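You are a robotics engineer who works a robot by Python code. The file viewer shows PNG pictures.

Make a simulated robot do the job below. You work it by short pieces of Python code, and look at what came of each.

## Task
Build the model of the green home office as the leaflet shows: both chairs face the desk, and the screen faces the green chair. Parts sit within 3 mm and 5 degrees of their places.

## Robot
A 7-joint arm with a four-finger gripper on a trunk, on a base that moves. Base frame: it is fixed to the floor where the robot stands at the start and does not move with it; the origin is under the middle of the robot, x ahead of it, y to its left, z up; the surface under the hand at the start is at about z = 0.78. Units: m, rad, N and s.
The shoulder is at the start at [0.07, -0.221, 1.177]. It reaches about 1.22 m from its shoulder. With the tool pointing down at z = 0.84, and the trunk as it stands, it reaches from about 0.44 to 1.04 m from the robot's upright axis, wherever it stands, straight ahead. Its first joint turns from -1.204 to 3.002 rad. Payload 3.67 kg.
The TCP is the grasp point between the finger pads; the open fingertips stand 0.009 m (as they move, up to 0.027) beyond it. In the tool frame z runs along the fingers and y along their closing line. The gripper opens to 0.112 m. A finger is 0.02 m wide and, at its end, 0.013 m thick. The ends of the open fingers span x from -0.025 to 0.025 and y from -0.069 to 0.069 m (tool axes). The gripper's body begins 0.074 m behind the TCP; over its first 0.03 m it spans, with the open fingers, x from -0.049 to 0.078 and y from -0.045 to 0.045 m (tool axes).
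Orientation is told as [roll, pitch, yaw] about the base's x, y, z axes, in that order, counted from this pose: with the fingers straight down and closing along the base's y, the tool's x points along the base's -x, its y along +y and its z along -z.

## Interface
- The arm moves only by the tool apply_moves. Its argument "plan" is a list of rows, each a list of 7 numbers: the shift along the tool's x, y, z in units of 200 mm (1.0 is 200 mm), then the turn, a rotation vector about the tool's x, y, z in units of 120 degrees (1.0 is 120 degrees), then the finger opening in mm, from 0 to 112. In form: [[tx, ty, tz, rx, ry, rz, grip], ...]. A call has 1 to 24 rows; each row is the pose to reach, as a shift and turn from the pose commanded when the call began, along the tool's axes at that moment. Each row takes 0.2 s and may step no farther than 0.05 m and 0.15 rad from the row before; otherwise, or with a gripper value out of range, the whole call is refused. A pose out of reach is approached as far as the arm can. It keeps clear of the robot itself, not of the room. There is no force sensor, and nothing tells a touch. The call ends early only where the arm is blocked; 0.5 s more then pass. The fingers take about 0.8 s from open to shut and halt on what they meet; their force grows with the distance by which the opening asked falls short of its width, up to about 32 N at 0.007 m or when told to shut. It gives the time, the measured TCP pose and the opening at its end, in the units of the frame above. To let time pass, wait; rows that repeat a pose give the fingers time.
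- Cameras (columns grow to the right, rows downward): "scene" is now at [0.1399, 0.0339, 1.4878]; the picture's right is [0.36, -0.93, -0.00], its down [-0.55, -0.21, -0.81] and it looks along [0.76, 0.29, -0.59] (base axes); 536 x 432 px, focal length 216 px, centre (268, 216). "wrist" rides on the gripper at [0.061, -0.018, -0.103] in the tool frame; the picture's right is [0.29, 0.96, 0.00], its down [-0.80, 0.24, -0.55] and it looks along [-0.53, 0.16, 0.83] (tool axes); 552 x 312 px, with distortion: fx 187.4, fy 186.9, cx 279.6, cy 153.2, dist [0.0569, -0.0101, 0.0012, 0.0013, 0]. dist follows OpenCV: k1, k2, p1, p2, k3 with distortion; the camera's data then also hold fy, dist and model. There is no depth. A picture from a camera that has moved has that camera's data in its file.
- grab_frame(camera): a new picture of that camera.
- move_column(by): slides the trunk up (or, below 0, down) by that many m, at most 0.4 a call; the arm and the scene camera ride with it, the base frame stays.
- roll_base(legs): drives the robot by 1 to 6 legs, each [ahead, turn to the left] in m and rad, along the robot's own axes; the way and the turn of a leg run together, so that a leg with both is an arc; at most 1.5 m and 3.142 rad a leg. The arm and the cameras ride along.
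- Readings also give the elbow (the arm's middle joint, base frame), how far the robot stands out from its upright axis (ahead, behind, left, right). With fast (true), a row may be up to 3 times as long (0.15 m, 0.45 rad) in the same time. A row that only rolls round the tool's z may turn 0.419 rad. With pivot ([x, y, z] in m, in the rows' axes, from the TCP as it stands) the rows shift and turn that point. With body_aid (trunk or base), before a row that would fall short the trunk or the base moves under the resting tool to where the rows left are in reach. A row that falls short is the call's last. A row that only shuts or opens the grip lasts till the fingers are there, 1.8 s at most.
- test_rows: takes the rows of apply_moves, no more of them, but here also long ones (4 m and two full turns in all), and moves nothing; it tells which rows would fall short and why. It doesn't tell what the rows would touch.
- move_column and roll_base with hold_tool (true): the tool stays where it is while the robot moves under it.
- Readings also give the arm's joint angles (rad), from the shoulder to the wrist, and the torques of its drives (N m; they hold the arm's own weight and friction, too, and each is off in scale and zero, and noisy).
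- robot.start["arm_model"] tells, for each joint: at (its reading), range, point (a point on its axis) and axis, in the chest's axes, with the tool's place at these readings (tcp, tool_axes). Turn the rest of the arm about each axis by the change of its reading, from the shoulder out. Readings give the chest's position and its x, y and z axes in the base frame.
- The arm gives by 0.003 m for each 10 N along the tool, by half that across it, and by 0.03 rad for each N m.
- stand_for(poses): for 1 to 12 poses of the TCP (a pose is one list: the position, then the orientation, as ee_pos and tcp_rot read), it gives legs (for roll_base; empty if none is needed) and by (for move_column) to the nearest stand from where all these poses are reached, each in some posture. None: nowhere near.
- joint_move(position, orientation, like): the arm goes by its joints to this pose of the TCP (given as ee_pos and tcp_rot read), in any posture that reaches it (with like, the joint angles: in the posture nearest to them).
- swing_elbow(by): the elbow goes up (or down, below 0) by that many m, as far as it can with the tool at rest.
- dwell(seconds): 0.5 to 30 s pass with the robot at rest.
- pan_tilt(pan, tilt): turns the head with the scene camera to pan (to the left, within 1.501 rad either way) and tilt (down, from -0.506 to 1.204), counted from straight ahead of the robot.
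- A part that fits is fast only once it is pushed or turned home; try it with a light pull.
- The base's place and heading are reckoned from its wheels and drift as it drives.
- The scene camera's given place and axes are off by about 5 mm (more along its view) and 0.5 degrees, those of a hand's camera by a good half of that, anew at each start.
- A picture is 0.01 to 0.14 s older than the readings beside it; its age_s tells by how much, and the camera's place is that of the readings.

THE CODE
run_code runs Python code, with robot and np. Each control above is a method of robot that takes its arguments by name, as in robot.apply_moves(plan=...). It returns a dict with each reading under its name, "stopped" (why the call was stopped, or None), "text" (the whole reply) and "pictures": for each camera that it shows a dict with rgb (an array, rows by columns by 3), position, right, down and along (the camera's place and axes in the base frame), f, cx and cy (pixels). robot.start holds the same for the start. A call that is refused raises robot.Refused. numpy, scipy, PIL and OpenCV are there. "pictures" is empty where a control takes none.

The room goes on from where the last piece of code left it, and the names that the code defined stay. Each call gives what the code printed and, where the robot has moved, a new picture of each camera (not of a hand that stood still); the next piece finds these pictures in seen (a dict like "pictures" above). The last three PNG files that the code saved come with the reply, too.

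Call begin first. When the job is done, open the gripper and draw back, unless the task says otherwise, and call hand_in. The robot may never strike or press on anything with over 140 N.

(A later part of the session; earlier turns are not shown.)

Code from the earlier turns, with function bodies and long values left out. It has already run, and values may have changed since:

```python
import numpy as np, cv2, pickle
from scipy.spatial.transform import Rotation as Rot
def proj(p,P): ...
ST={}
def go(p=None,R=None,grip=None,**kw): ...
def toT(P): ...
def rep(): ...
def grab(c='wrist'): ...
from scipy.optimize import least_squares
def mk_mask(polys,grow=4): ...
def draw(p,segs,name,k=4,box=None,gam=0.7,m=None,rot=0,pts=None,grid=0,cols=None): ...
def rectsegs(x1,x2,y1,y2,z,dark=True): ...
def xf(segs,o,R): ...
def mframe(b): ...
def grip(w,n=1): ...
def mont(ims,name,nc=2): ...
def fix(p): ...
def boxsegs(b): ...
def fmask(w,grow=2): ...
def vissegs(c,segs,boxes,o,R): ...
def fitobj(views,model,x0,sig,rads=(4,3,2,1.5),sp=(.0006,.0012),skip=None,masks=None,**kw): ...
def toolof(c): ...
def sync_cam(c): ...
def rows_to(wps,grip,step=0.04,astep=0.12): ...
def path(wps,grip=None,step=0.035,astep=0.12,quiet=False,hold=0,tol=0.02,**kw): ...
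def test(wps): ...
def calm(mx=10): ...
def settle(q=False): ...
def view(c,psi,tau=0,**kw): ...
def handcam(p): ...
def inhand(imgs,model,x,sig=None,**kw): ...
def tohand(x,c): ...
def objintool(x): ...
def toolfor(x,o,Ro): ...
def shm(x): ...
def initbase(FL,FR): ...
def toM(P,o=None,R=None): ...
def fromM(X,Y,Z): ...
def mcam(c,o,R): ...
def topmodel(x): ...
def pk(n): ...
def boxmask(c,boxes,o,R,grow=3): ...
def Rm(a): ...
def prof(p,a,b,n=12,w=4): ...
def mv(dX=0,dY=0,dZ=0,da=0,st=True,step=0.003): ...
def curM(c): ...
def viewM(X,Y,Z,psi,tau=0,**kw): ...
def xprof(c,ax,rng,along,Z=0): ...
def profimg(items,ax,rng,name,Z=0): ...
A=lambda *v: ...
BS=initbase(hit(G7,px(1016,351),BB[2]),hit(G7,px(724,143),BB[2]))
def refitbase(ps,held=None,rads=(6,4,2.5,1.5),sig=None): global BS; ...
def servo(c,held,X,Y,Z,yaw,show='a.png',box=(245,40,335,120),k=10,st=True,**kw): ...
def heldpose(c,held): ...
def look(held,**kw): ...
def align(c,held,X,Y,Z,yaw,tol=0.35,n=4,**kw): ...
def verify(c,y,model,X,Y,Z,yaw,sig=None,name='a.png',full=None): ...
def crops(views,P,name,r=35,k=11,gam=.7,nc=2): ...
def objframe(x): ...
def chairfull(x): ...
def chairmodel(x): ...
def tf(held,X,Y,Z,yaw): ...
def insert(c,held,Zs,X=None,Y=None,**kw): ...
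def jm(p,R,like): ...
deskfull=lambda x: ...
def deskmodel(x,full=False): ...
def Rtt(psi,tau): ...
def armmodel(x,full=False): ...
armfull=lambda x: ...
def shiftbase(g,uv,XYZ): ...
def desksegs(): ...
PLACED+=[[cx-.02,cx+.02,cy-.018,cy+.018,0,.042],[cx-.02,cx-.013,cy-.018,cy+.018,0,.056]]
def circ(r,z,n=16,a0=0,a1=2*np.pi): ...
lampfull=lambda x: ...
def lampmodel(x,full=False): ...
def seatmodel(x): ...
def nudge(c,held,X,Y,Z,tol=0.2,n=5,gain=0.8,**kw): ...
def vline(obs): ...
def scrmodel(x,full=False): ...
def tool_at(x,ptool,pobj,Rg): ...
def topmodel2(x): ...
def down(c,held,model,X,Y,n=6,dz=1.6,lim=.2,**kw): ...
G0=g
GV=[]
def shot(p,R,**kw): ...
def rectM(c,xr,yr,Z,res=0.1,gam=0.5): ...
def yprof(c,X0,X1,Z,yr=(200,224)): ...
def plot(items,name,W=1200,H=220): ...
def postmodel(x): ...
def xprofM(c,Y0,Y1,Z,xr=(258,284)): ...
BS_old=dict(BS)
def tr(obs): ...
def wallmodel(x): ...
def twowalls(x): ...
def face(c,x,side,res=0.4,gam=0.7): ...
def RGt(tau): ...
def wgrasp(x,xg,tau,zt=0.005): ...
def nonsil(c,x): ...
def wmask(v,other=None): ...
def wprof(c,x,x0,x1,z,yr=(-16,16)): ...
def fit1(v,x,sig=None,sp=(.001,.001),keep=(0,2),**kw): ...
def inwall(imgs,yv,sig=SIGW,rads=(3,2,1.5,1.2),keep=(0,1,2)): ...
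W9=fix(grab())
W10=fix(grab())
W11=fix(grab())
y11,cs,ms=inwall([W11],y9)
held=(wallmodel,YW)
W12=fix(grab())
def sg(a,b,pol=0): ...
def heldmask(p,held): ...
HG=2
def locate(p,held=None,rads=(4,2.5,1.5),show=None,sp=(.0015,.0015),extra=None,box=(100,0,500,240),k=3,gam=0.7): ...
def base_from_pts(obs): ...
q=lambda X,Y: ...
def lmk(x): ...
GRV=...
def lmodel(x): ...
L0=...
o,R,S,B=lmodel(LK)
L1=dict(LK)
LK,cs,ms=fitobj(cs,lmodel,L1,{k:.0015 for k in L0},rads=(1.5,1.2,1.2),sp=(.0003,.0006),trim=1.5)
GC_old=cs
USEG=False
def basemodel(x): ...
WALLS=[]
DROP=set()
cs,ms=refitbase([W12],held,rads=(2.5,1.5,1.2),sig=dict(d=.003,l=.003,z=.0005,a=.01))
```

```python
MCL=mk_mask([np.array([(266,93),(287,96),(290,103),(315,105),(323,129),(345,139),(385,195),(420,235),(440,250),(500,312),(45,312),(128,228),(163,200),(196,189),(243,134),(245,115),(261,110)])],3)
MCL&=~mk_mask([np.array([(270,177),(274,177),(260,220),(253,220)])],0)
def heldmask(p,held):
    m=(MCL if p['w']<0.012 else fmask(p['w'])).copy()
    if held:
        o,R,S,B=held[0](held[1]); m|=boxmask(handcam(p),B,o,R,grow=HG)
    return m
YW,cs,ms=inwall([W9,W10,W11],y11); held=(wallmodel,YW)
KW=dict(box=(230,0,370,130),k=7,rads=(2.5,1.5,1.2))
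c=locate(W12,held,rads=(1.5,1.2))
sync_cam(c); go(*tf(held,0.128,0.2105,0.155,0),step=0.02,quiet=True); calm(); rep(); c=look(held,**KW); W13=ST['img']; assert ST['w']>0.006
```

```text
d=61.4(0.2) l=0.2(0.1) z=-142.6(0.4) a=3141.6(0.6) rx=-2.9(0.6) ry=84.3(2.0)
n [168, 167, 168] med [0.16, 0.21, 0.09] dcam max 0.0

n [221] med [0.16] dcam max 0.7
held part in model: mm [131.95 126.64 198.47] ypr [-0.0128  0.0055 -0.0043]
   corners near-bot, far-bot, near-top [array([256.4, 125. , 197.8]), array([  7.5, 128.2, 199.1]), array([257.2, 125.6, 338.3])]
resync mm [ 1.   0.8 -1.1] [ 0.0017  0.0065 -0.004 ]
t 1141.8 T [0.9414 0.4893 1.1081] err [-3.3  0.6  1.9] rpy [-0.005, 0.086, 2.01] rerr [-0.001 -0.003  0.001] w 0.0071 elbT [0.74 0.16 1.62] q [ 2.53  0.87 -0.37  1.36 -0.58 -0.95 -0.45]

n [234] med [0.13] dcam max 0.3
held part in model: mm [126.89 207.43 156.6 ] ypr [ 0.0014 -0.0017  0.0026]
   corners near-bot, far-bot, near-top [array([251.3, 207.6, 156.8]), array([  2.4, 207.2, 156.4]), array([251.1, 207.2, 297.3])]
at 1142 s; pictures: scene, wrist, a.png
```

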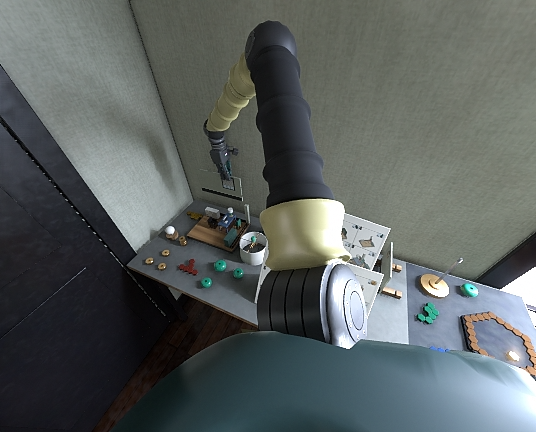

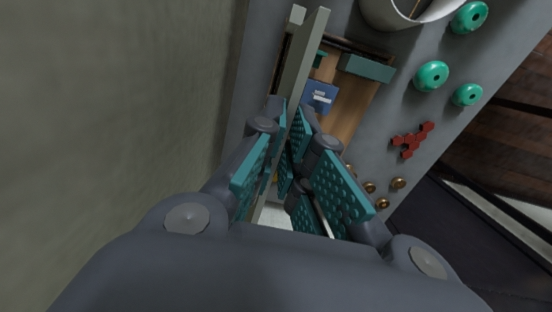

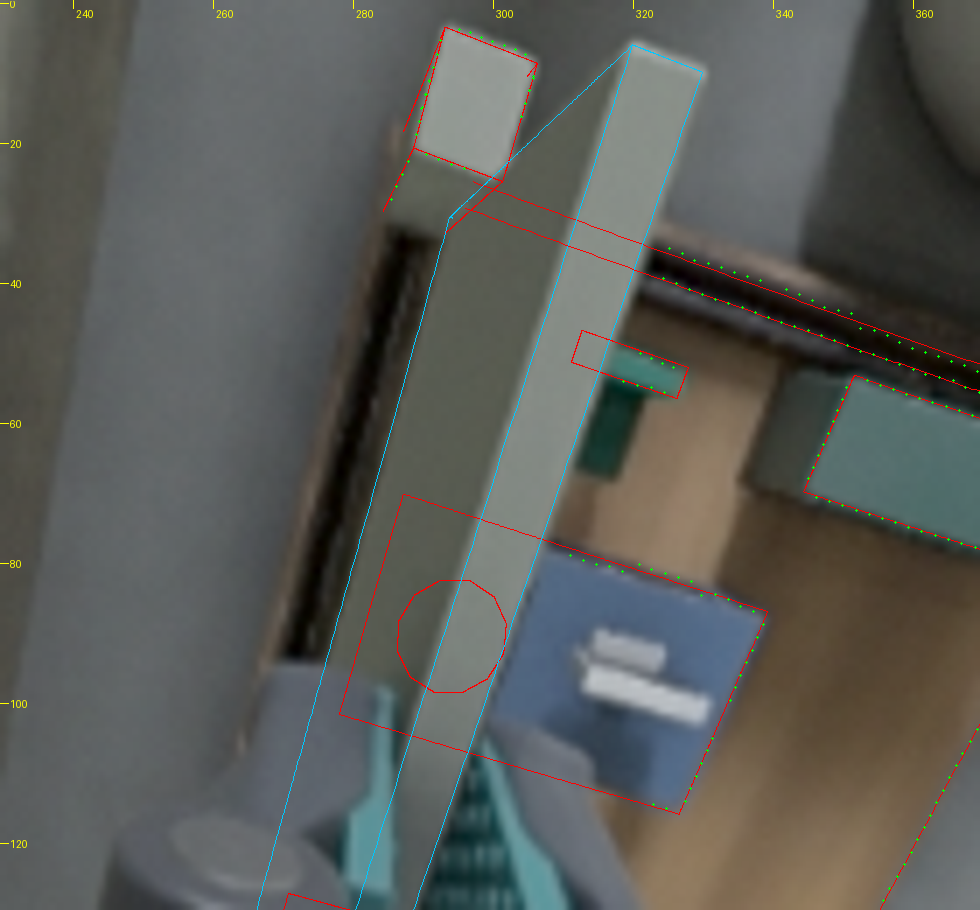

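```python
y_=dict(YW); y_['z']=-0.1412; SIGW=dict(d=.002,l=.002,a=.01,rx=.01,ry=.01)
YW,cs,ms=inwall([W9,W10,W11],y_,sig=SIGW); held=(wallmodel,YW)
c=locate(W13,held,rads=(1.5,1.2))
WS=[]
for Z in (0.10,0.055,0.025):
    sync_cam(c); go(*tf(held,0.129,0.2105,Z,0),step=0.01,quiet=True); calm(); rep(); c=look(held,**KW); WS.append(ST['img']); assert ST['w']>0.006
    P,e=heldpose(c,held); assert abs(P[1]-210.5)<5 and P[0]<133
```

```text
d=61.8(0.2) l=-0.0(0.1) a=3139.8(0.7) rx=-3.4(0.5) ry=92.1(2.7)
n [165, 166, 170] med [0.14, 0.19, 0.08] dcam max 0.1

n [234] med [0.13] dcam max 0.3
held part in model: mm [126.34 207.64 157.96] ypr [-0.0004  0.0062  0.0022]
   corners near-bot, far-bot, near-top [array([250.8, 207.6, 157.2]), array([  1.9, 207.7, 158.7]), array([251.7, 207.3, 297.7])]
resync mm [-3.4  1.2  1.7] [-0.0004 -0.003   0.0014]
t 1147.0 T [0.9457 0.4884 1.0498] err [ 1.2  0.1 -0.4] rpy [-0.004, 0.088, 2.01] rerr [ 0.004  0.001 -0.   ] w 0.0071 elbT [0.74 0.18 1.59] q [ 2.43  0.91 -0.32  1.34 -0.59 -0.89 -0.44]

n [277] med [0.13] dcam max 0.8
held part in model: mm [128.64 212.16  99.11] ypr [-0.0024  0.0047  0.0013]
   corners near-bot, far-bot, near-top [array([253.1, 211.9,  98.5]), array([  4.2, 212.5,  99.7]), array([253.7, 211.7, 239. ])]
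resync mm [ 1.4 -0.3 -1.1] [ 0.0048  0.0008 -0.0024]
t 1151.8 T [0.9437 0.4875 1.0052] err [-0.8 -0.8  0. ] rpy [-0.002, 0.096, 2.014] rerr [-0.004 -0.001  0.003] w 0.0071 elbT [0.75 0.19 1.56] q [ 2.34  0.93 -0.27  1.32 -0.6  -0.85 -0.44]

n [317] med [0.15] dcam max 1.4
held part in model: mm [130.31 210.15  53.93] ypr [ 0.0012 -0.0039 -0.0009]
   corners near-bot, far-bot, near-top [array([254.8, 210.3,  54.4]), array([  5.9, 210. ,  53.5]), array([254.2, 210.4, 194.9])]
resync mm [-0.1 -0.8 -0.9] [-0.0039 -0.0008  0.0012]
t 1156.5 T [0.9447 0.4889 0.9762] err [0.2 0.6 1. ] rpy [-0.002, 0.096, 2.014] rerr [-0.004 -0.001  0.003] w 0.0071 elbT [0.75 0.2  1.54] q [ 2.27  0.94 -0.24  1.3  -0.59 -0.83 -0.45]

n [355] med [0.2] dcam max 1.2
held part in model: mm [129.13 210.96  25.78] ypr [ 0.0013 -0.0042 -0.0009]
   corners near-bot, far-bot, near-top [array([253.6, 211.1,  26.3]), array([  4.7, 210.8,  25.3]), array([253. , 211.2, 166.8])]
at 1156 s; pictures: scene, wrist, a.png
```

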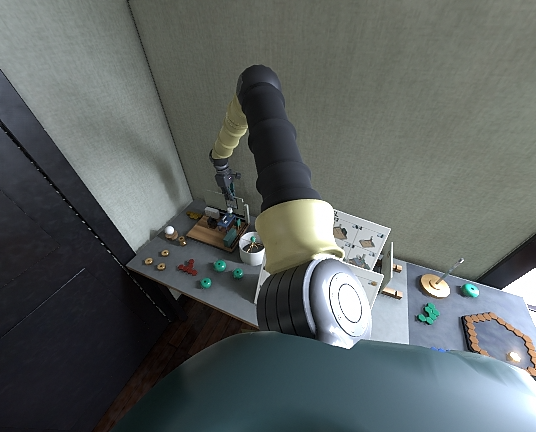

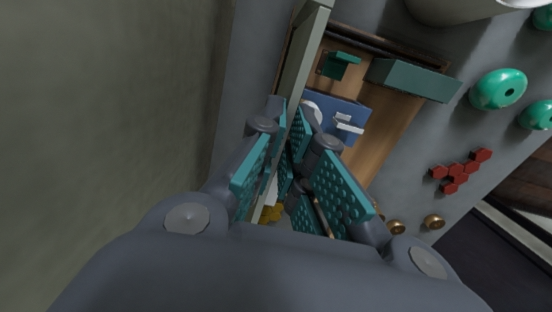

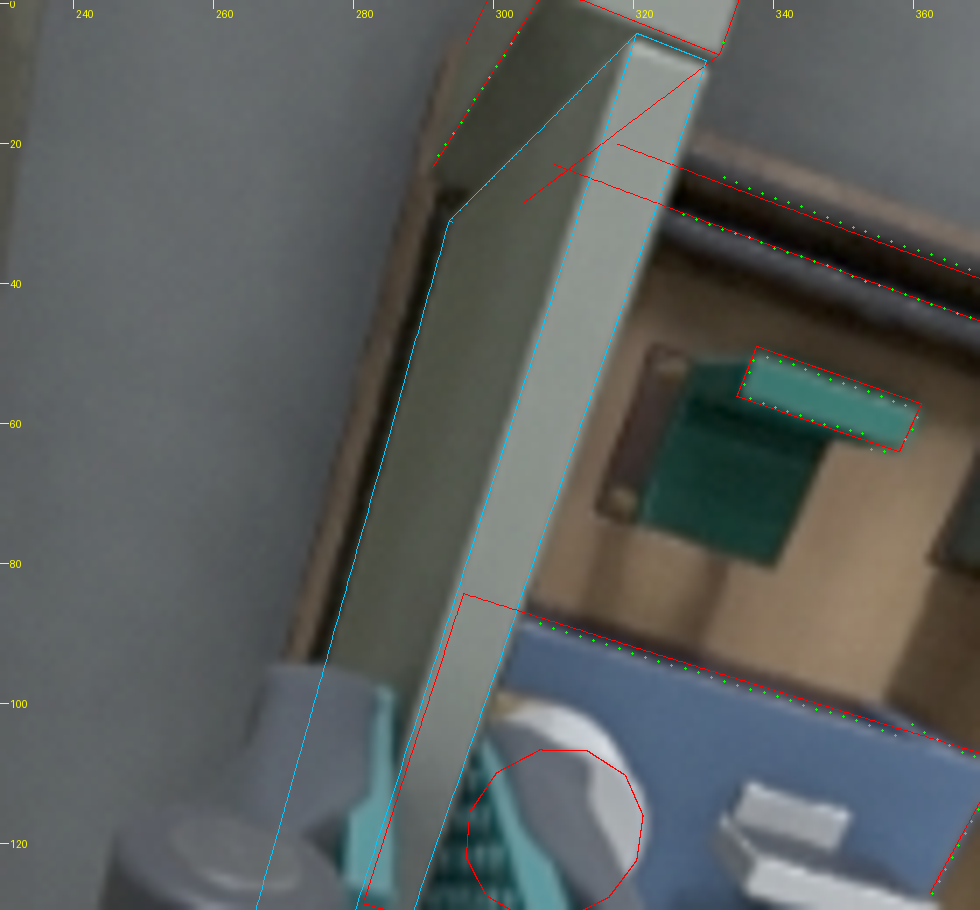

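```python
y_=dict(y11); y_['z']=-0.1412; y_['ry']=0.085; SIGW=dict(d=.002,l=.002,a=.01,rx=.01,ry=.005,t=.0004,H=.001)
YW,cs,ms=inwall([W9,W10,W11],y_,sig=SIGW,rads=(2,1.5,1.2)); held=(wallmodel,YW)
o,R,S,B=wallmodel(YW)
mont([draw(handcam(v),vissegs(cs[0],S,B,o,R),None,10,(285,0,335,50),0.7,grid=10) for v in (W9,W11,WS[-1])],'b.png',3)
c=locate(WS[-1],held,rads=(1.5,1.2))
plot([('X 225-248',yprof(c,225,248,8.3,(202,226))),('X 175-200',yprof(c,175,200,8.3,(202,226)))],'c.png')
print(toM(c['position']))
```

```text
d=61.4(0.2) l=0.0(0.1) a=3141.3(0.7) rx=-3.1(1.1) ry=88.2(2.6) t=5.0(0.1) H=140.6(0.9)
n [167, 166, 169] med [0.09, 0.08, 0.15] dcam max 0.1

n [354] med [0.2] dcam max 1.2
held part in model: mm [129.52 210.92  25.82] ypr [ 0.0028 -0.0081 -0.0007]
   corners near-bot, far-bot, near-top [array([254. , 211.3,  26.8]), array([  5.1, 210.6,  24.8]), array([252.8, 211.4, 167.4])]
[0.2282 0.2299 0.2808]
at 1156 s; pictures: b.png, c.png
```

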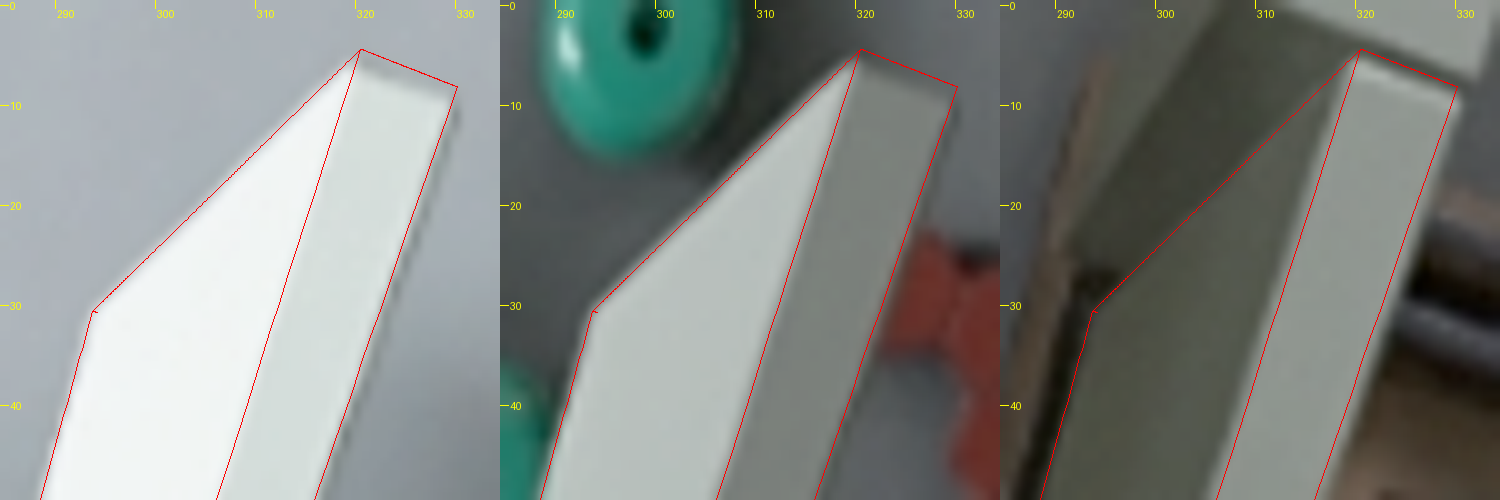

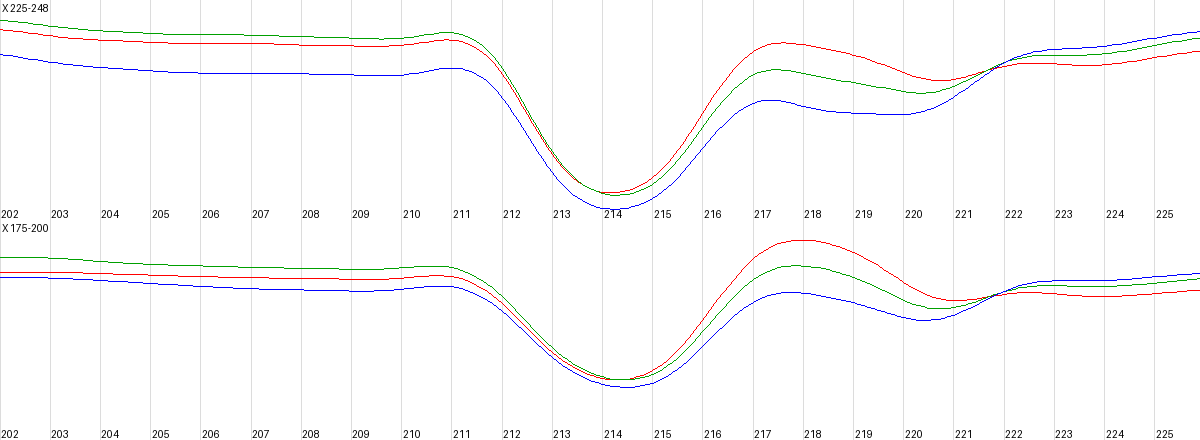

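```python
SIGW=dict(d=.002,l=.002,z=.0004,a=.01,rx=.01,ry=.005,t=.0002)
YW,cs,ms=inwall([W9,W10,W11],y11,sig=SIGW,rads=(1.5,1.2)); held=(wallmodel,YW)
def wpose(c,held):
    tp,tR=toolof(c); ot,Rto=objintool(held[1]); return tp+tR@ot,tR@Rto
def wcorn(c,held,q=None):
    o,R=wpose(c,held); x=held[1]
    return toM(o+R@np.array(q if q is not None else (x['L']/2,0,0)))*1000
def wmove(c,held,P,ypr=None,q=None,gain=1.0,rg=1.0,step=0.003,lim=None):
    # bring the point q of the wall (default: near bottom corner) to P (mm, model), and turn it to ypr
    o,R=wpose(c,held); x=held[1]; q=np.array(q if q is not None else (x['L']/2,0,0)); Pn=o+R@q
    d=(np.array(P,float)-toM(Pn)*1000)*gain; d=np.where(np.isnan(d),0,d)
    if lim is not None: d[:2]=np.clip(d[:2],-lim,lim)
    dR=np.eye(3)
    if ypr is not None:
        Rt_=Rm(0)@Rot.from_euler('ZYX',ypr).as_matrix(); dR=Rot.from_rotvec(rg*Rot.from_matrix(Rt_@R.T).as_rotvec()).as_matrix()
    tp,_=toolof(c)
    go(ST['cp']+Rm(0)@d/1000+(dR-np.eye(3))@(tp-Pn),dR@ST['cR'],step=step,astep=0.01,quiet=True); calm(); rep(); print('   torques',ST['r']['joint torques'])
c=locate(WS[-1],held,rads=(1.5,1.2))
KW=dict(box=(255,0,345,105),k=9,rads=(2,1.5,1.2),gam=0.55)
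wmove(c,held,(254.5,210.55,18),(0,0.013,0)); c=look(held,**KW)
wmove(c,held,(254.5,210.55,11.5)); c=look(held,**KW)
plot([('X 225-248',yprof(c,225,248,8.3,(202,226))),('X 175-200',yprof(c,175,200,8.3,(202,226)))],'c.png')
```

```text
d=61.2(0.2) l=0.1(0.1) z=-141.7(0.4) a=3142.6(0.6) rx=-3.0(0.6) ry=81.3(2.0) t=5.0(0.0)
n [168, 169, 169] med [0.12, 0.1, 0.14] dcam max 0.1

n [356] med [0.2] dcam max 1.2
held part in model: mm [129.8  210.82  25.38] ypr [ 0.0041 -0.015  -0.0008]
   corners near-bot, far-bot, near-top [array([254.2, 211.3,  27.3]), array([  5.4, 210.3,  23.5]), array([252.1, 211.4, 167.8])]
t 1159.5 T [0.9456 0.4834 0.969 ] err [ 1.4 -0.5  1. ] rpy [-0.006, 0.07, 2.01] rerr [-0.004 -0.004  0.004] w 0.0071 elbT [0.75 0.19 1.54] q [ 2.28  0.95 -0.25  1.32 -0.59 -0.78 -0.44]
   torques [31.61, -32.32, 6.34, -13.14, 0.27, 0.18, -0.02]

n [372] med [0.24] dcam max 1.9
held part in model: mm [130.39 211.07  19.26] ypr [-0.0007  0.0113  0.0031]
   corners near-bot, far-bot, near-top [array([254.8, 211. ,  17.9]), array([  5.9, 211.2,  20.7]), array([256.4, 210.6, 158.4])]
t 1162.6 T [0.9438 0.4843 0.9625] err [0.1 0.1 0.8] rpy [-0.006, 0.07, 2.01] rerr [-0.004 -0.004  0.004] w 0.0071 elbT [0.76 0.2  1.54] q [ 2.27  0.95 -0.24  1.32 -0.59 -0.78 -0.44]
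   torques [32.37, -32.4, 6.9, -12.39, 0.24, 0.27, -0.08]

n [388] med [0.24] dcam max 1.3
held part in model: mm [130.86 211.48  12.89] ypr [-0.0008  0.0112  0.003 ]
   corners near-bot, far-bot, near-top [array([255.3, 211.4,  11.5]), array([  6.4, 211.6,  14.3]), array([256.9, 211. , 152. ])]
at 1163 s; pictures: scene, wrist, a.png, c.png
```

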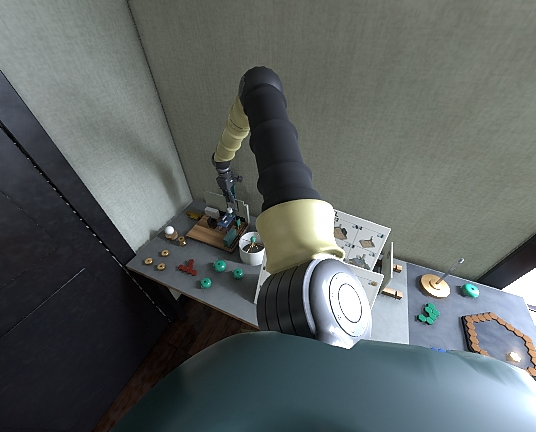

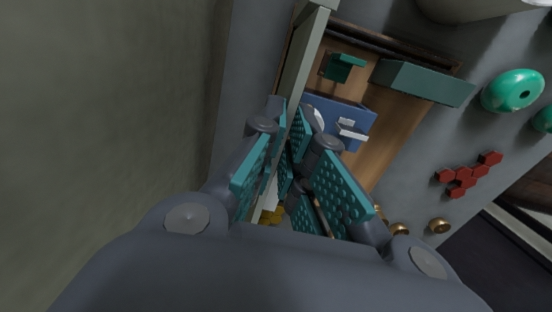

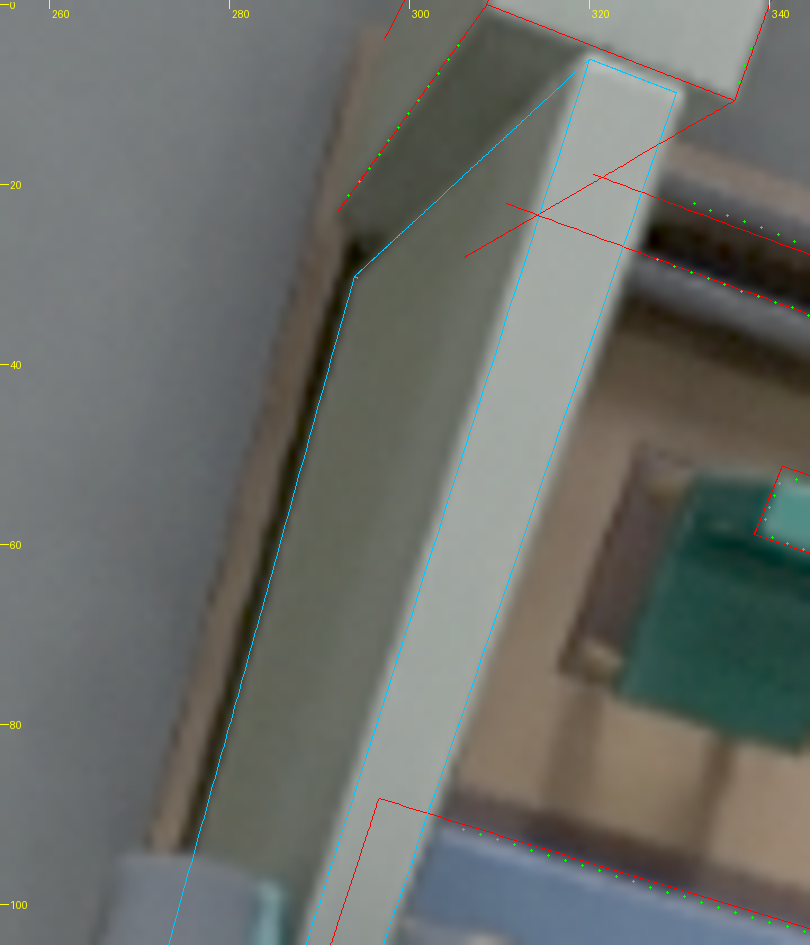

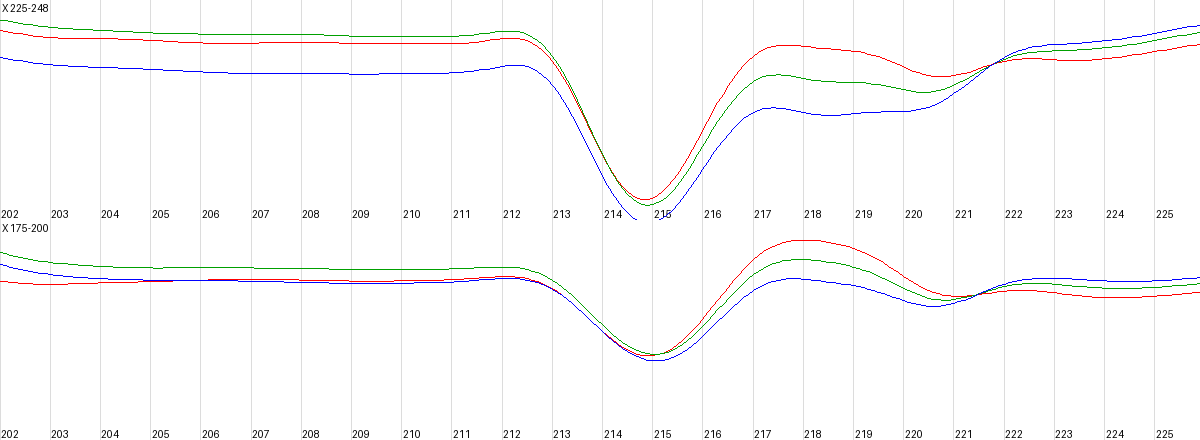

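```python
def chk(v=None):
    y_,_,_=inwall([v or ST['img']],YW,sig=dict(d=.002,l=.002,a=.01,rx=.01,ry=.01),rads=(2,1.5,1.2)); return y_
wmove(c,held,(255,210.55,10),gain=0.9); c=look(held,**KW)
for Z in (8.0,6.0):
    wmove(c,held,(255,210.55,Z),lim=0.4); c=look(held,**KW); chk()
    if wcorn(c,held)[2]>Z+1.5: print('resisted'); break
plot([('X 225-248',yprof(c,225,248,8.3,(202,226))),('X 175-200',yprof(c,175,200,8.3,(202,226)))],'c.png')
```

```text
t 1164.8 T [0.9439 0.4845 0.9617] err [0.9 0.1 1.4] rpy [-0.004, 0.07, 2.009] rerr [-0.005 -0.003  0.003] w 0.0071 elbT [0.75 0.2  1.54] q [ 2.26  0.95 -0.24  1.32 -0.59 -0.77 -0.44]
   torques [32.3, -31.56, 7.12, -11.95, 0.29, 0.27, 0.05]

n [390] med [0.24] dcam max 1.2
held part in model: mm [130.75 209.75  11.05] ypr [-0.0005  0.0106  0.0011]
   corners near-bot, far-bot, near-top [array([255.2, 209.7,   9.7]), array([  6.3, 209.8,  12.4]), array([256.7, 209.5, 150.2])]
t 1167.2 T [0.9439 0.4847 0.9604] err [0.6 0.  1.8] rpy [-0.004, 0.07, 2.009] rerr [-0.005 -0.003  0.003] w 0.0071 elbT [0.75 0.2  1.54] q [ 2.26  0.95 -0.24  1.32 -0.59 -0.77 -0.44]
   torques [32.36, -32.6, 6.71, -12.35, 0.03, 0.3, 0.01]

n [390] med [0.29] dcam max 1.5
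held part in model: mm [130.96 210.5    9.82] ypr [-0.0014  0.0119  0.0016]
   corners near-bot, far-bot, near-top [array([255.4, 210.3,   8.3]), array([  6.5, 210.7,  11.3]), array([257.1, 210.1, 148.8])]
d=60.9(0.4) l=0.2(0.2) a=3143.0(1.1) rx=-0.1(0.9) ry=81.6(3.4)
n [130] med [0.09] dcam max 0.0
t 1169.7 T [0.944  0.4849 0.9582] err [ 0.5 -0.2  1.9] rpy [-0.004, 0.07, 2.009] rerr [-0.005 -0.003  0.003] w 0.0071 elbT [0.75 0.2  1.53] q [ 2.25  0.95 -0.23  1.31 -0.59 -0.77 -0.44]
   torques [32.32, -31.73, 6.67, -11.71, 0.38, 0.33, 0.04]

n [393] med [0.25] dcam max 1.6
held part in model: mm [129.73 210.39   7.16] ypr [-0.0007  0.011   0.0014]
   corners near-bot, far-bot, near-top [array([254.2, 210.3,   5.8]), array([  5.3, 210.5,   8.5]), array([255.7, 210.1, 146.3])]
d=60.8(0.4) l=0.2(0.2) a=3143.1(1.1) rx=-0.2(0.9) ry=81.2(3.3)
n [129] med [0.08] dcam max 0.0
at 1170 s; pictures: scene, wrist, a.png, c.png
```

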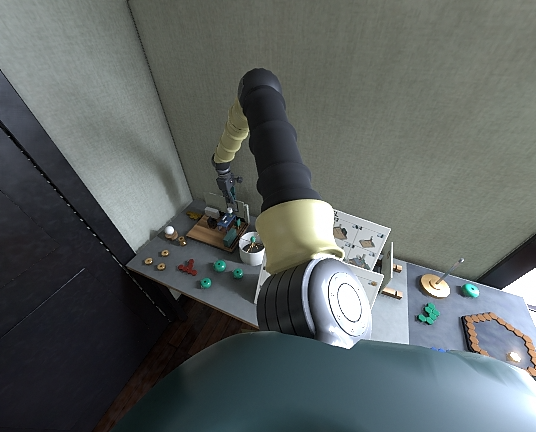

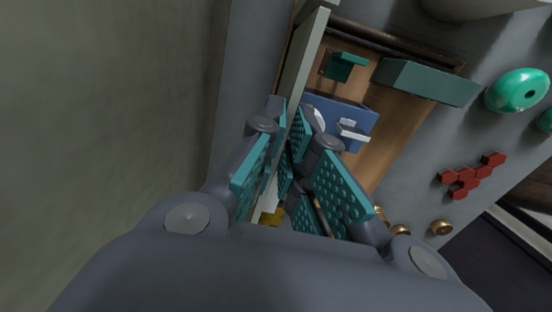

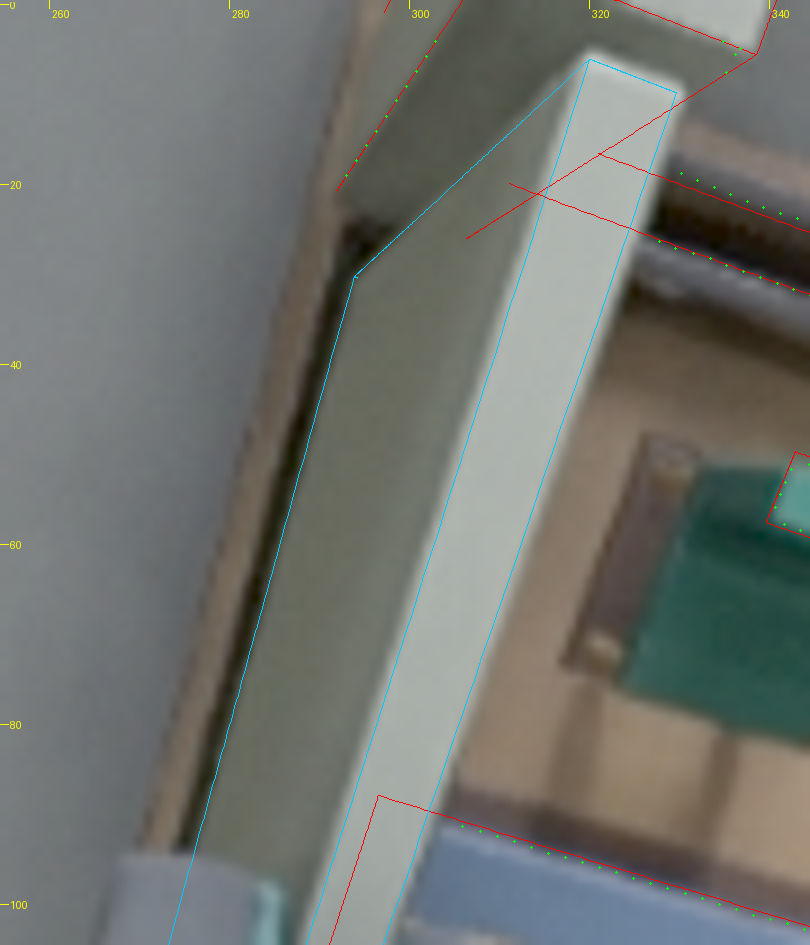

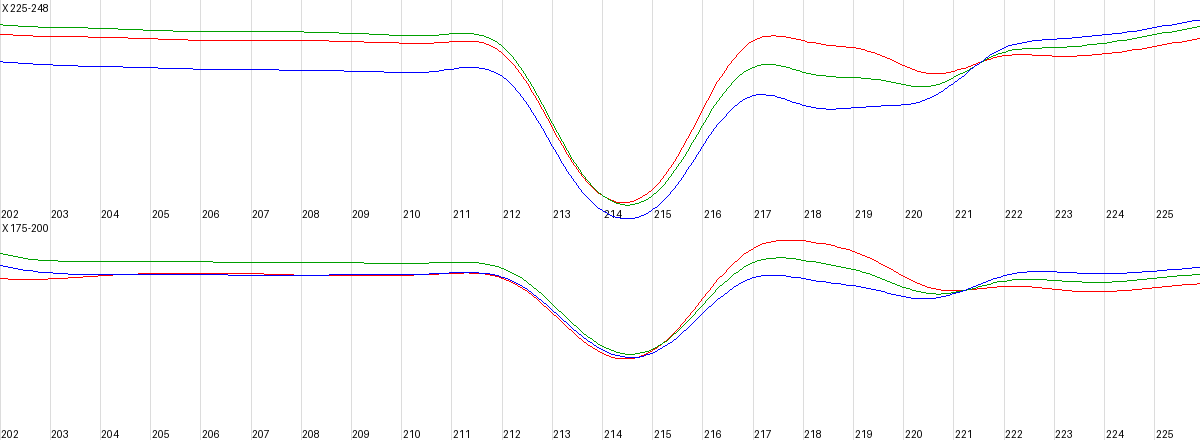

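```python
for Z in (3.6,1.5):
    wmove(c,held,(255,210.45,Z),lim=0.3); c=look(held,**KW); chk()
    if wcorn(c,held)[2]>Z+1.5: print('resisted'); break
plot([('X 225-248',yprof(c,225,248,8.3,(202,226))),('X 175-200',yprof(c,175,200,8.3,(202,226)))],'c.png')
```

```text
t 1173.2 T [0.944  0.4856 0.9555] err [0.3 0.9 1.4] rpy [-0.003, 0.07, 2.011] rerr [-0.006 -0.002  0.005] w 0.0071 elbT [0.75 0.2  1.53] q [ 2.24  0.96 -0.22  1.3  -0.58 -0.78 -0.45]
   torques [33.09, -31.84, 7.34, -12.07, 0.24, 0.32, 0.14]

n [387] med [0.27] dcam max 1.1
held part in model: mm [129.74 210.56   4.72] ypr [ 0.0013  0.0119 -0.0003]
   corners near-bot, far-bot, near-top [array([254.2, 210.7,   3.2]), array([  5.3, 210.4,   6.2]), array([255.8, 210.8, 143.7])]
d=60.6(0.4) l=0.5(0.2) a=3143.9(1.1) rx=-2.4(0.9) ry=79.7(3.5)
n [137] med [0.1] dcam max 0.0
t 1176.1 T [0.9445 0.4859 0.9523] err [ 1.1  1.4 -0. ] rpy [-0.006, 0.071, 2.01] rerr [-0.005 -0.005  0.004] w 0.0071 elbT [0.75 0.2  1.53] q [ 2.24  0.95 -0.22  1.31 -0.58 -0.77 -0.45]
   torques [31.68, -31.43, 6.51, -12.08, 0.26, 0.26, 0.07]

n [390] med [0.25] dcam max 1.4
held part in model: mm [130.23 210.58   2.69] ypr [0.0001 0.011  0.0018]
   corners near-bot, far-bot, near-top [array([254.7, 210.6,   1.3]), array([  5.8, 210.6,   4.1]), array([256.2, 210.3, 141.8])]
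d=60.7(0.4) l=0.5(0.2) a=3143.1(1.2) rx=-2.6(0.9) ry=80.1(3.3)
n [134] med [0.09] dcam max 0.0
at 1176 s; pictures: scene, wrist, a.png, c.png
```

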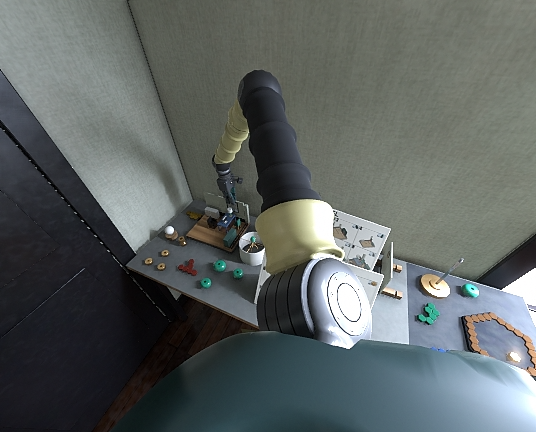

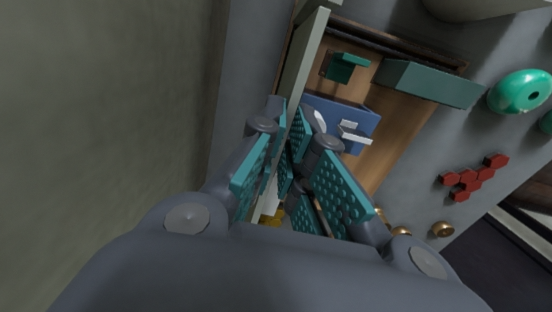

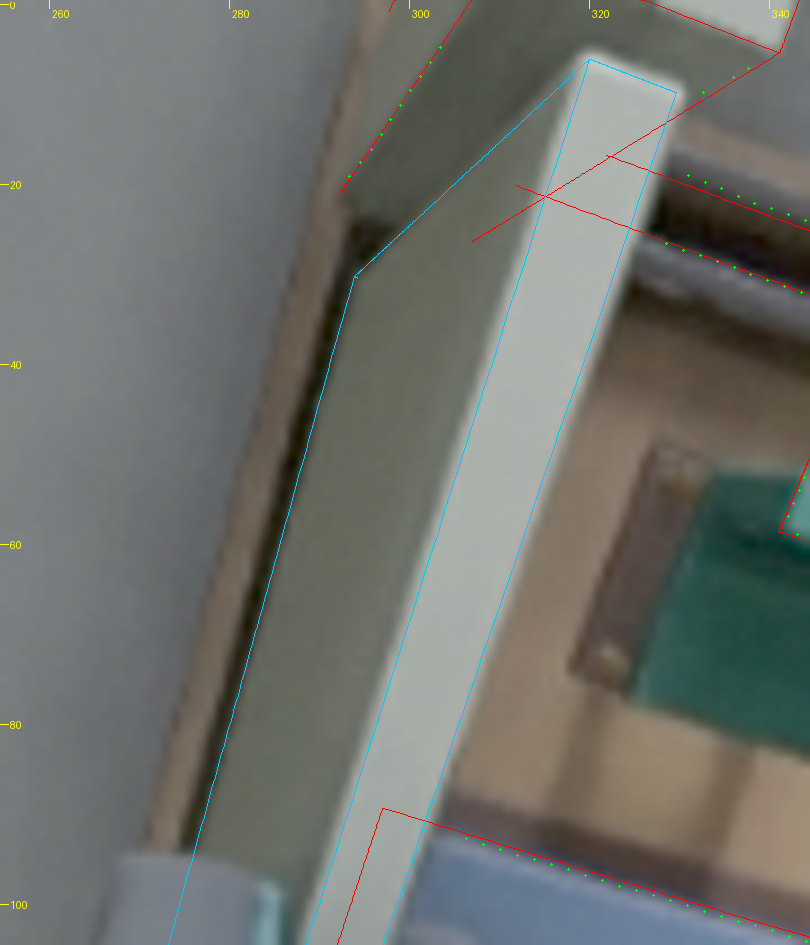

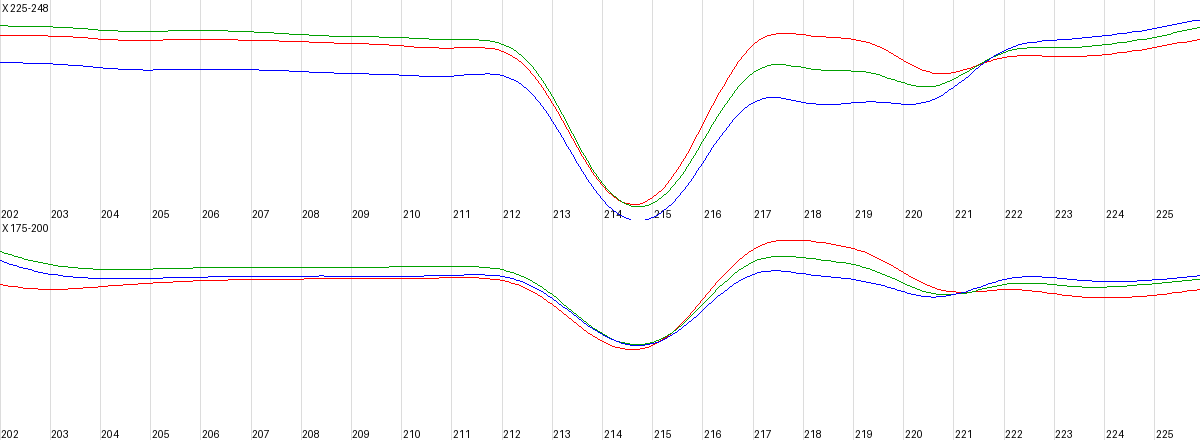

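```python
wmove(c,held,(256.5,210.5,3.0),(0,0.001,0.001),lim=3); c=look(held,**KW); chk()
wmove(c,held,(259.0,210.5,3.0),lim=3,step=0.001); c=look(held,**KW); chk()
```

```text
t 1179.7 T [0.9458 0.4852 0.9538] err [2.3 1.1 0.5] rpy [-0.005, 0.071, 2.011] rerr [ 0.004 -0.     0.005] w 0.0071 elbT [0.76 0.2  1.53] q [ 2.24  0.96 -0.22  1.3  -0.58 -0.77 -0.46]
   torques [32.55, -31.14, 5.72, -12.35, 0.1, 0.37, 0.07]

n [386] med [0.3] dcam max 1.6
held part in model: mm [130.15 210.89   3.77] ypr [0.0019 0.0109 0.0004]
   corners near-bot, far-bot, near-top [array([254.6, 211.1,   2.4]), array([  5.7, 210.7,   5.1]), array([256.1, 211.1, 142.9])]
d=60.6(0.4) l=0.9(0.2) a=3143.7(1.1) rx=-5.5(0.9) ry=79.4(3.4)
n [131] med [0.08] dcam max 0.0
t 1182.9 T [0.9443 0.4806 0.9549] err [ 1.3 -0.4  1. ] rpy [-0.006, 0.075, 2.008] rerr [ 0.    -0.003  0.002] w 0.0071 elbT [0.75 0.2  1.54] q [ 2.26  0.96 -0.23  1.32 -0.61 -0.77 -0.43]
   torques [32.54, -32.56, 6.53, -10.56, 0.28, 0.23, 0.18]

n [394] med [0.27] dcam max 1.0
held part in model: mm [135.12 210.77   4.8 ] ypr [-0.0004  0.0057  0.0024]
   corners near-bot, far-bot, near-top [array([259.6, 210.7,   4.1]), array([ 10.7, 210.8,   5.5]), array([260.4, 210.4, 144.6])]
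d=61.5(0.5) l=0.6(0.2) a=3141.9(1.3) rx=-3.2(0.9) ry=87.1(4.2)
n [126] med [0.09] dcam max 0.0
at 1183 s; pictures: scene, wrist, a.png
```

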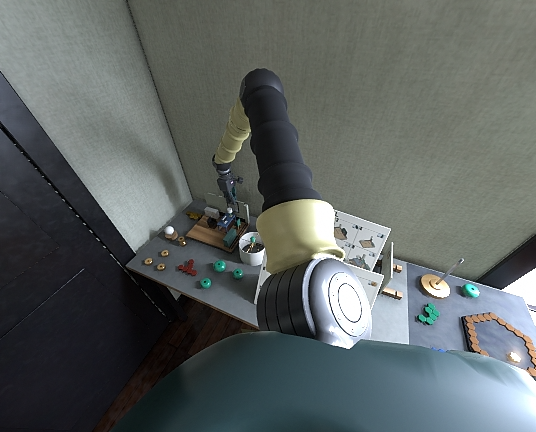

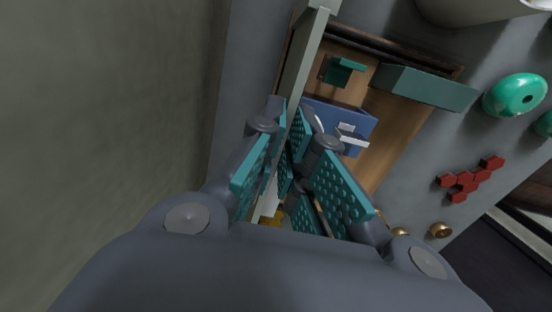

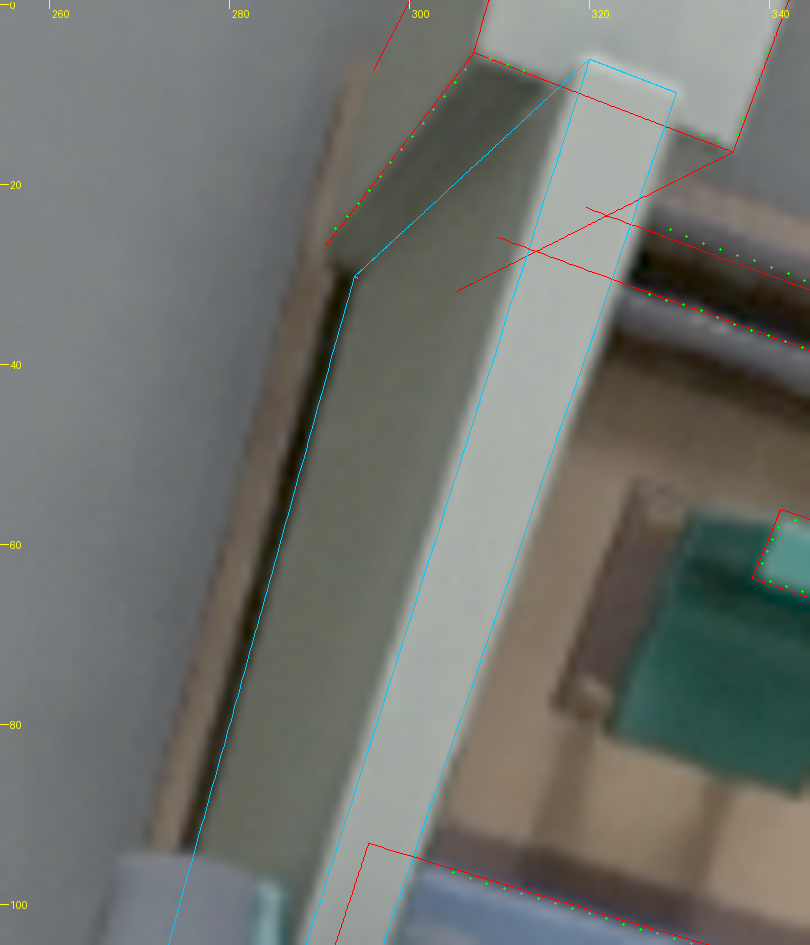

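```python
for i in range(7):
    z0=wcorn(c,held)[2]
    wmove(c,held,(259.5,210.6,z0-2.5),lim=0.25,step=0.002); c=look(held,**KW); chk()
    if wcorn(c,held)[2]>z0-1.0: print('resisted'); break
```

```text
t 1186.1 T [0.9444 0.481  0.9511] err [ 1.5 -0.2 -0.3] rpy [-0.004, 0.075, 2.009] rerr [-0.    -0.001  0.003] w 0.0071 elbT [0.76 0.2  1.53] q [ 2.25  0.96 -0.22  1.32 -0.61 -0.77 -0.44]
   torques [31.55, -31.03, 6.39, -11.77, 0.29, 0.11, 0.1]

n [396] med [0.23] dcam max 0.9
held part in model: mm [134.97 210.43   1.81] ypr [-0.0005  0.0057  0.0005]
   corners near-bot, far-bot, near-top [array([259.4, 210.4,   1.1]), array([ 10.5, 210.5,   2.5]), array([260.2, 210.3, 141.6])]
d=61.5(0.4) l=0.4(0.2) a=3141.5(1.3) rx=-2.0(0.9) ry=86.8(3.9)
n [125] med [0.08] dcam max 0.0
t 1188.5 T [0.9438 0.4813 0.9501] err [0.7 0.2 1.2] rpy [-0.004, 0.077, 2.009] rerr [-0.002 -0.002  0.003] w 0.0071 elbT [0.76 0.2  1.53] q [ 2.24  0.96 -0.22  1.31 -0.61 -0.77 -0.44]
   torques [32.01, -31.49, 5.89, -11.49, 0.23, 0.31, 0.28]

n [401] med [0.23] dcam max 1.1
held part in model: mm [134.76 210.39  -1.18] ypr [ 0.0002  0.0055 -0.0001]
   corners near-bot, far-bot, near-top [array([259.2, 210.4,  -1.9]), array([ 10.3, 210.4,  -0.5]), array([260. , 210.4, 138.7])]
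d=61.1(0.4) l=0.5(0.2) a=3141.1(1.4) rx=-3.4(1.0) ry=83.8(3.7)
n [126] med [0.08] dcam max 0.0
t 1191.0 T [0.945  0.4809 0.9488] err [1.6 0.1 2.4] rpy [-0.003, 0.075, 2.009] rerr [-0.001 -0.     0.003] w 0.0071 elbT [0.76 0.2  1.53] q [ 2.24  0.96 -0.22  1.31 -0.61 -0.77 -0.44]
   torques [31.33, -31.57, 6.83, -11.7, 0.26, 0.11, 0.11]

n [416] med [0.21] dcam max 1.3
held part in model: mm [135.27 210.31  -3.12] ypr [ 0.0001  0.0058 -0.0005]
   corners near-bot, far-bot, near-top [array([259.7, 210.3,  -3.8]), array([ 10.8, 210.3,  -2.4]), array([260.5, 210.4, 136.7])]
d=61.3(0.5) l=0.5(0.2) a=3140.5(1.4) rx=-3.7(1.0) ry=85.4(4.2)
n [126] med [0.08] dcam max 0.0
t 1193.5 T [0.9454 0.4812 0.9454] err [1.8 0.1 1.5] rpy [-0.003, 0.077, 2.011] rerr [-0.003 -0.001  0.005] w 0.0071 elbT [0.76 0.2  1.52] q [ 2.22  0.97 -0.21  1.3  -0.6  -0.77 -0.44]
   torques [33.15, -31.48, 6.69, -11.6, 0.19, 0.56, 0.11]

n [427] med [0.24] dcam max 1.2
held part in model: mm [134.54 210.69  -5.88] ypr [ 0.0016  0.0041 -0.001 ]
   corners near-bot, far-bot, near-top [array([259. , 210.9,  -6.4]), array([ 10.1, 210.5,  -5.4]), array([259.6, 211. , 134.1])]
d=60.2(0.4) l=1.2(0.2) a=3142.1(1.2) rx=-9.4(0.9) ry=75.5(3.7)
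n [138] med [0.08] dcam max 0.0
t 1198.7 T [0.9441 0.4815 0.9433] err [0.7 0.7 1.9] rpy [-0.005, 0.078, 2.011] rerr [-0.003 -0.003  0.005] w 0.0071 elbT [0.76 0.2  1.52] q [ 2.2   0.97 -0.19  1.28 -0.6  -0.78 -0.46]
   torques [29.91, -28.06, 5.86, -11.47, 0.29, 0.14, 0.03]

n [428] med [0.23] dcam max 1.1
held part in model: mm [134.96 210.62  -7.83] ypr [0.0012 0.0016 0.0019]
   corners near-bot, far-bot, near-top [array([259.4, 210.8,  -8. ]), array([ 10.5, 210.5,  -7.6]), array([259.6, 210.5, 132.5])]
d=60.4(0.4) l=1.0(0.2) a=3141.2(1.2) rx=-8.5(0.9) ry=76.7(3.7)
n [133] med [0.07] dcam max 0.0
t 1202.0 T [0.9423 0.4821 0.9445] err [-0.8  1.4  5.6] rpy [-0.005, 0.081, 2.012] rerr [-0.006 -0.005  0.006] w 0.0071 elbT [0.77 0.2  1.5 ] q [ 2.15  0.99 -0.15  1.23 -0.58 -0.8  -0.49]
   torques [27.59, -25.3, 5.37, -9.73, 0.29, 0.57, 0.05]

n [412] med [0.28] dcam max 1.5
held part in model: mm [134.56 208.9   -8.15] ypr [0.0015 0.0004 0.0014]
   corners near-bot, far-bot, near-top [array([259. , 209.1,  -8.2]), array([ 10.1, 208.7,  -8.1]), array([259.1, 208.9, 132.3])]
d=60.9(0.4) l=-0.2(0.2) a=3147.4(1.1) rx=1.8(0.9) ry=81.1(3.8)
n [147] med [0.14] dcam max 0.0
resisted
at 1202 s; pictures: scene, wrist, a.png
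```

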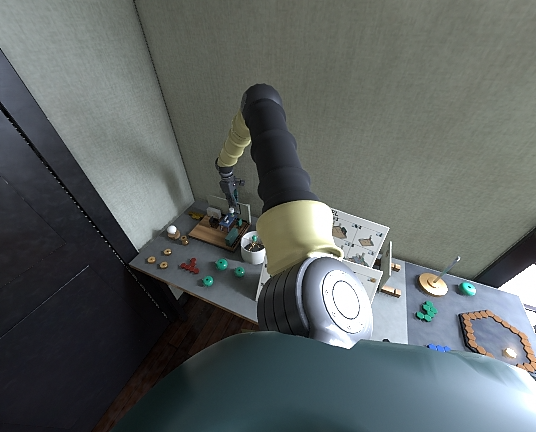

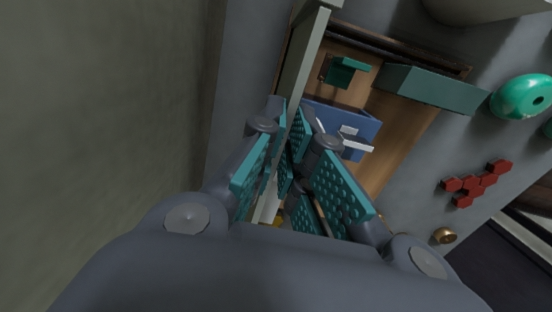

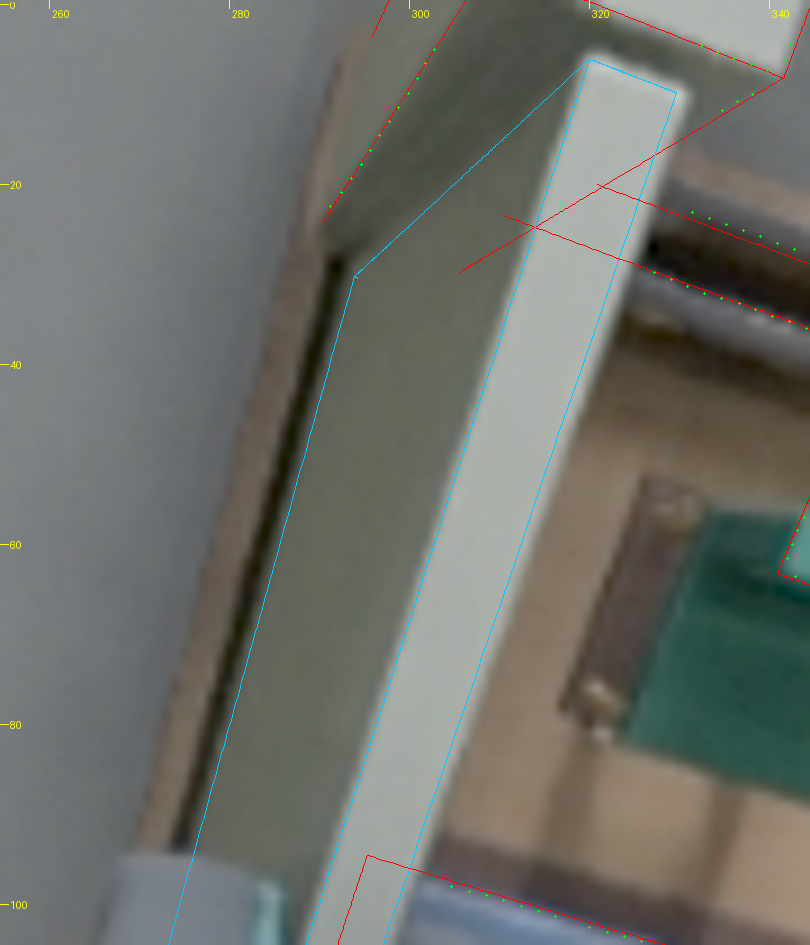

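```python
mv(0,0,3.5,step=0.002); print(ST['r']['joint torques']); c=look(held,**KW); chk()
grip(12,2); grip(20,2); calm(); W20=fix(grab())
mv(0,0,20,step=0.005); mv(0,0,50,step=0.015); W21=fix(grab())
WALLS=[[.0105,.2595,.2083,.2128,0,.132]]
c21=locate(W21,None,rads=(2,1.5,1.2))
x0=dict(YW); x0['d'],x0['l'],x0['z']=toT(fromM(.1349,.21055,-.008)); x0.update(a=BS['a']-np.pi/2,rx=0,ry=0)
X3,cs,ms=fit1(c21,x0,sig=dict(d=.002,l=.002,a=.01,rx=.02),sp=(1e-6,1e-6))
o,R,S,B=wallmodel(X3); print([np.round(toM(o+R@np.array(q_))*1000,1) for q_ in((X3['L']/2,0,0),(-X3['L']/2,0,0),(X3['L']/2,0,X3['H']),(-X3['L']/2,0,X3['H']))])
draw(cs[0],vissegs(cs[0],S,B,o,R),'a.png',5,(220,0,400,230),0.7,m=ms[0],grid=10)
```

```text
t 1206.0 T [0.9447 0.481  0.9423] err [ 1.5  0.3 -0.1] rpy [-0.005, 0.075, 2.01] rerr [-0.    -0.002  0.004] w 0.0071 elbT [0.75 0.2  1.52] q [ 2.22  0.96 -0.21  1.3  -0.6  -0.76 -0.44]
[30.49, -28.99, 6.48, -10.99, 0.24, 0.01, -0.01]

n [430] med [0.22] dcam max 1.1
held part in model: mm [134.65 210.7   -7.78] ypr [0.0013 0.006  0.0014]
   corners near-bot, far-bot, near-top [array([259.1, 210.9,  -8.5]), array([ 10.2, 210.5,  -7. ]), array([259.9, 210.7, 132. ])]
d=60.3(0.4) l=1.2(0.2) a=3141.2(1.2) rx=-9.5(0.9) ry=75.6(3.8)
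n [135] med [0.08] dcam max 0.0
grip 12 -> 0.0115 None
grip 20 -> 0.0195 None
t 1214.2 T [0.9445 0.481  0.9629] err [1.3 0.3 0.5] rpy [-0.003, 0.076, 2.009] rerr [-0.002 -0.001  0.003] w 0.0195 elbT [0.76 0.19 1.53] q [ 2.27  0.96 -0.23  1.31 -0.6  -0.78 -0.44]
t 1219.9 T [0.944  0.481  1.0126] err [0.9 0.3 0.2] rpy [-0.003, 0.076, 2.009] rerr [-0.002 -0.001  0.003] w 0.0195 elbT [0.75 0.18 1.57] q [ 2.38  0.94 -0.3   1.34 -0.6  -0.83 -0.45]

n [377] med [0.19] dcam max 1.2
d=942.1(0.3) l=530.7(0.2) a=-1520.0(2.7) rx=1.5(1.2)
n [126] med [0.13] dcam max 0.0
[array([259.5, 209.8,  -8. ]), array([ 10.6, 209.7,  -8. ]), array([259.5, 209.6, 132.5]), array([ 10.6, 209.5, 132.5])]
at 1220 s; pictures: scene, wrist, a.png
```

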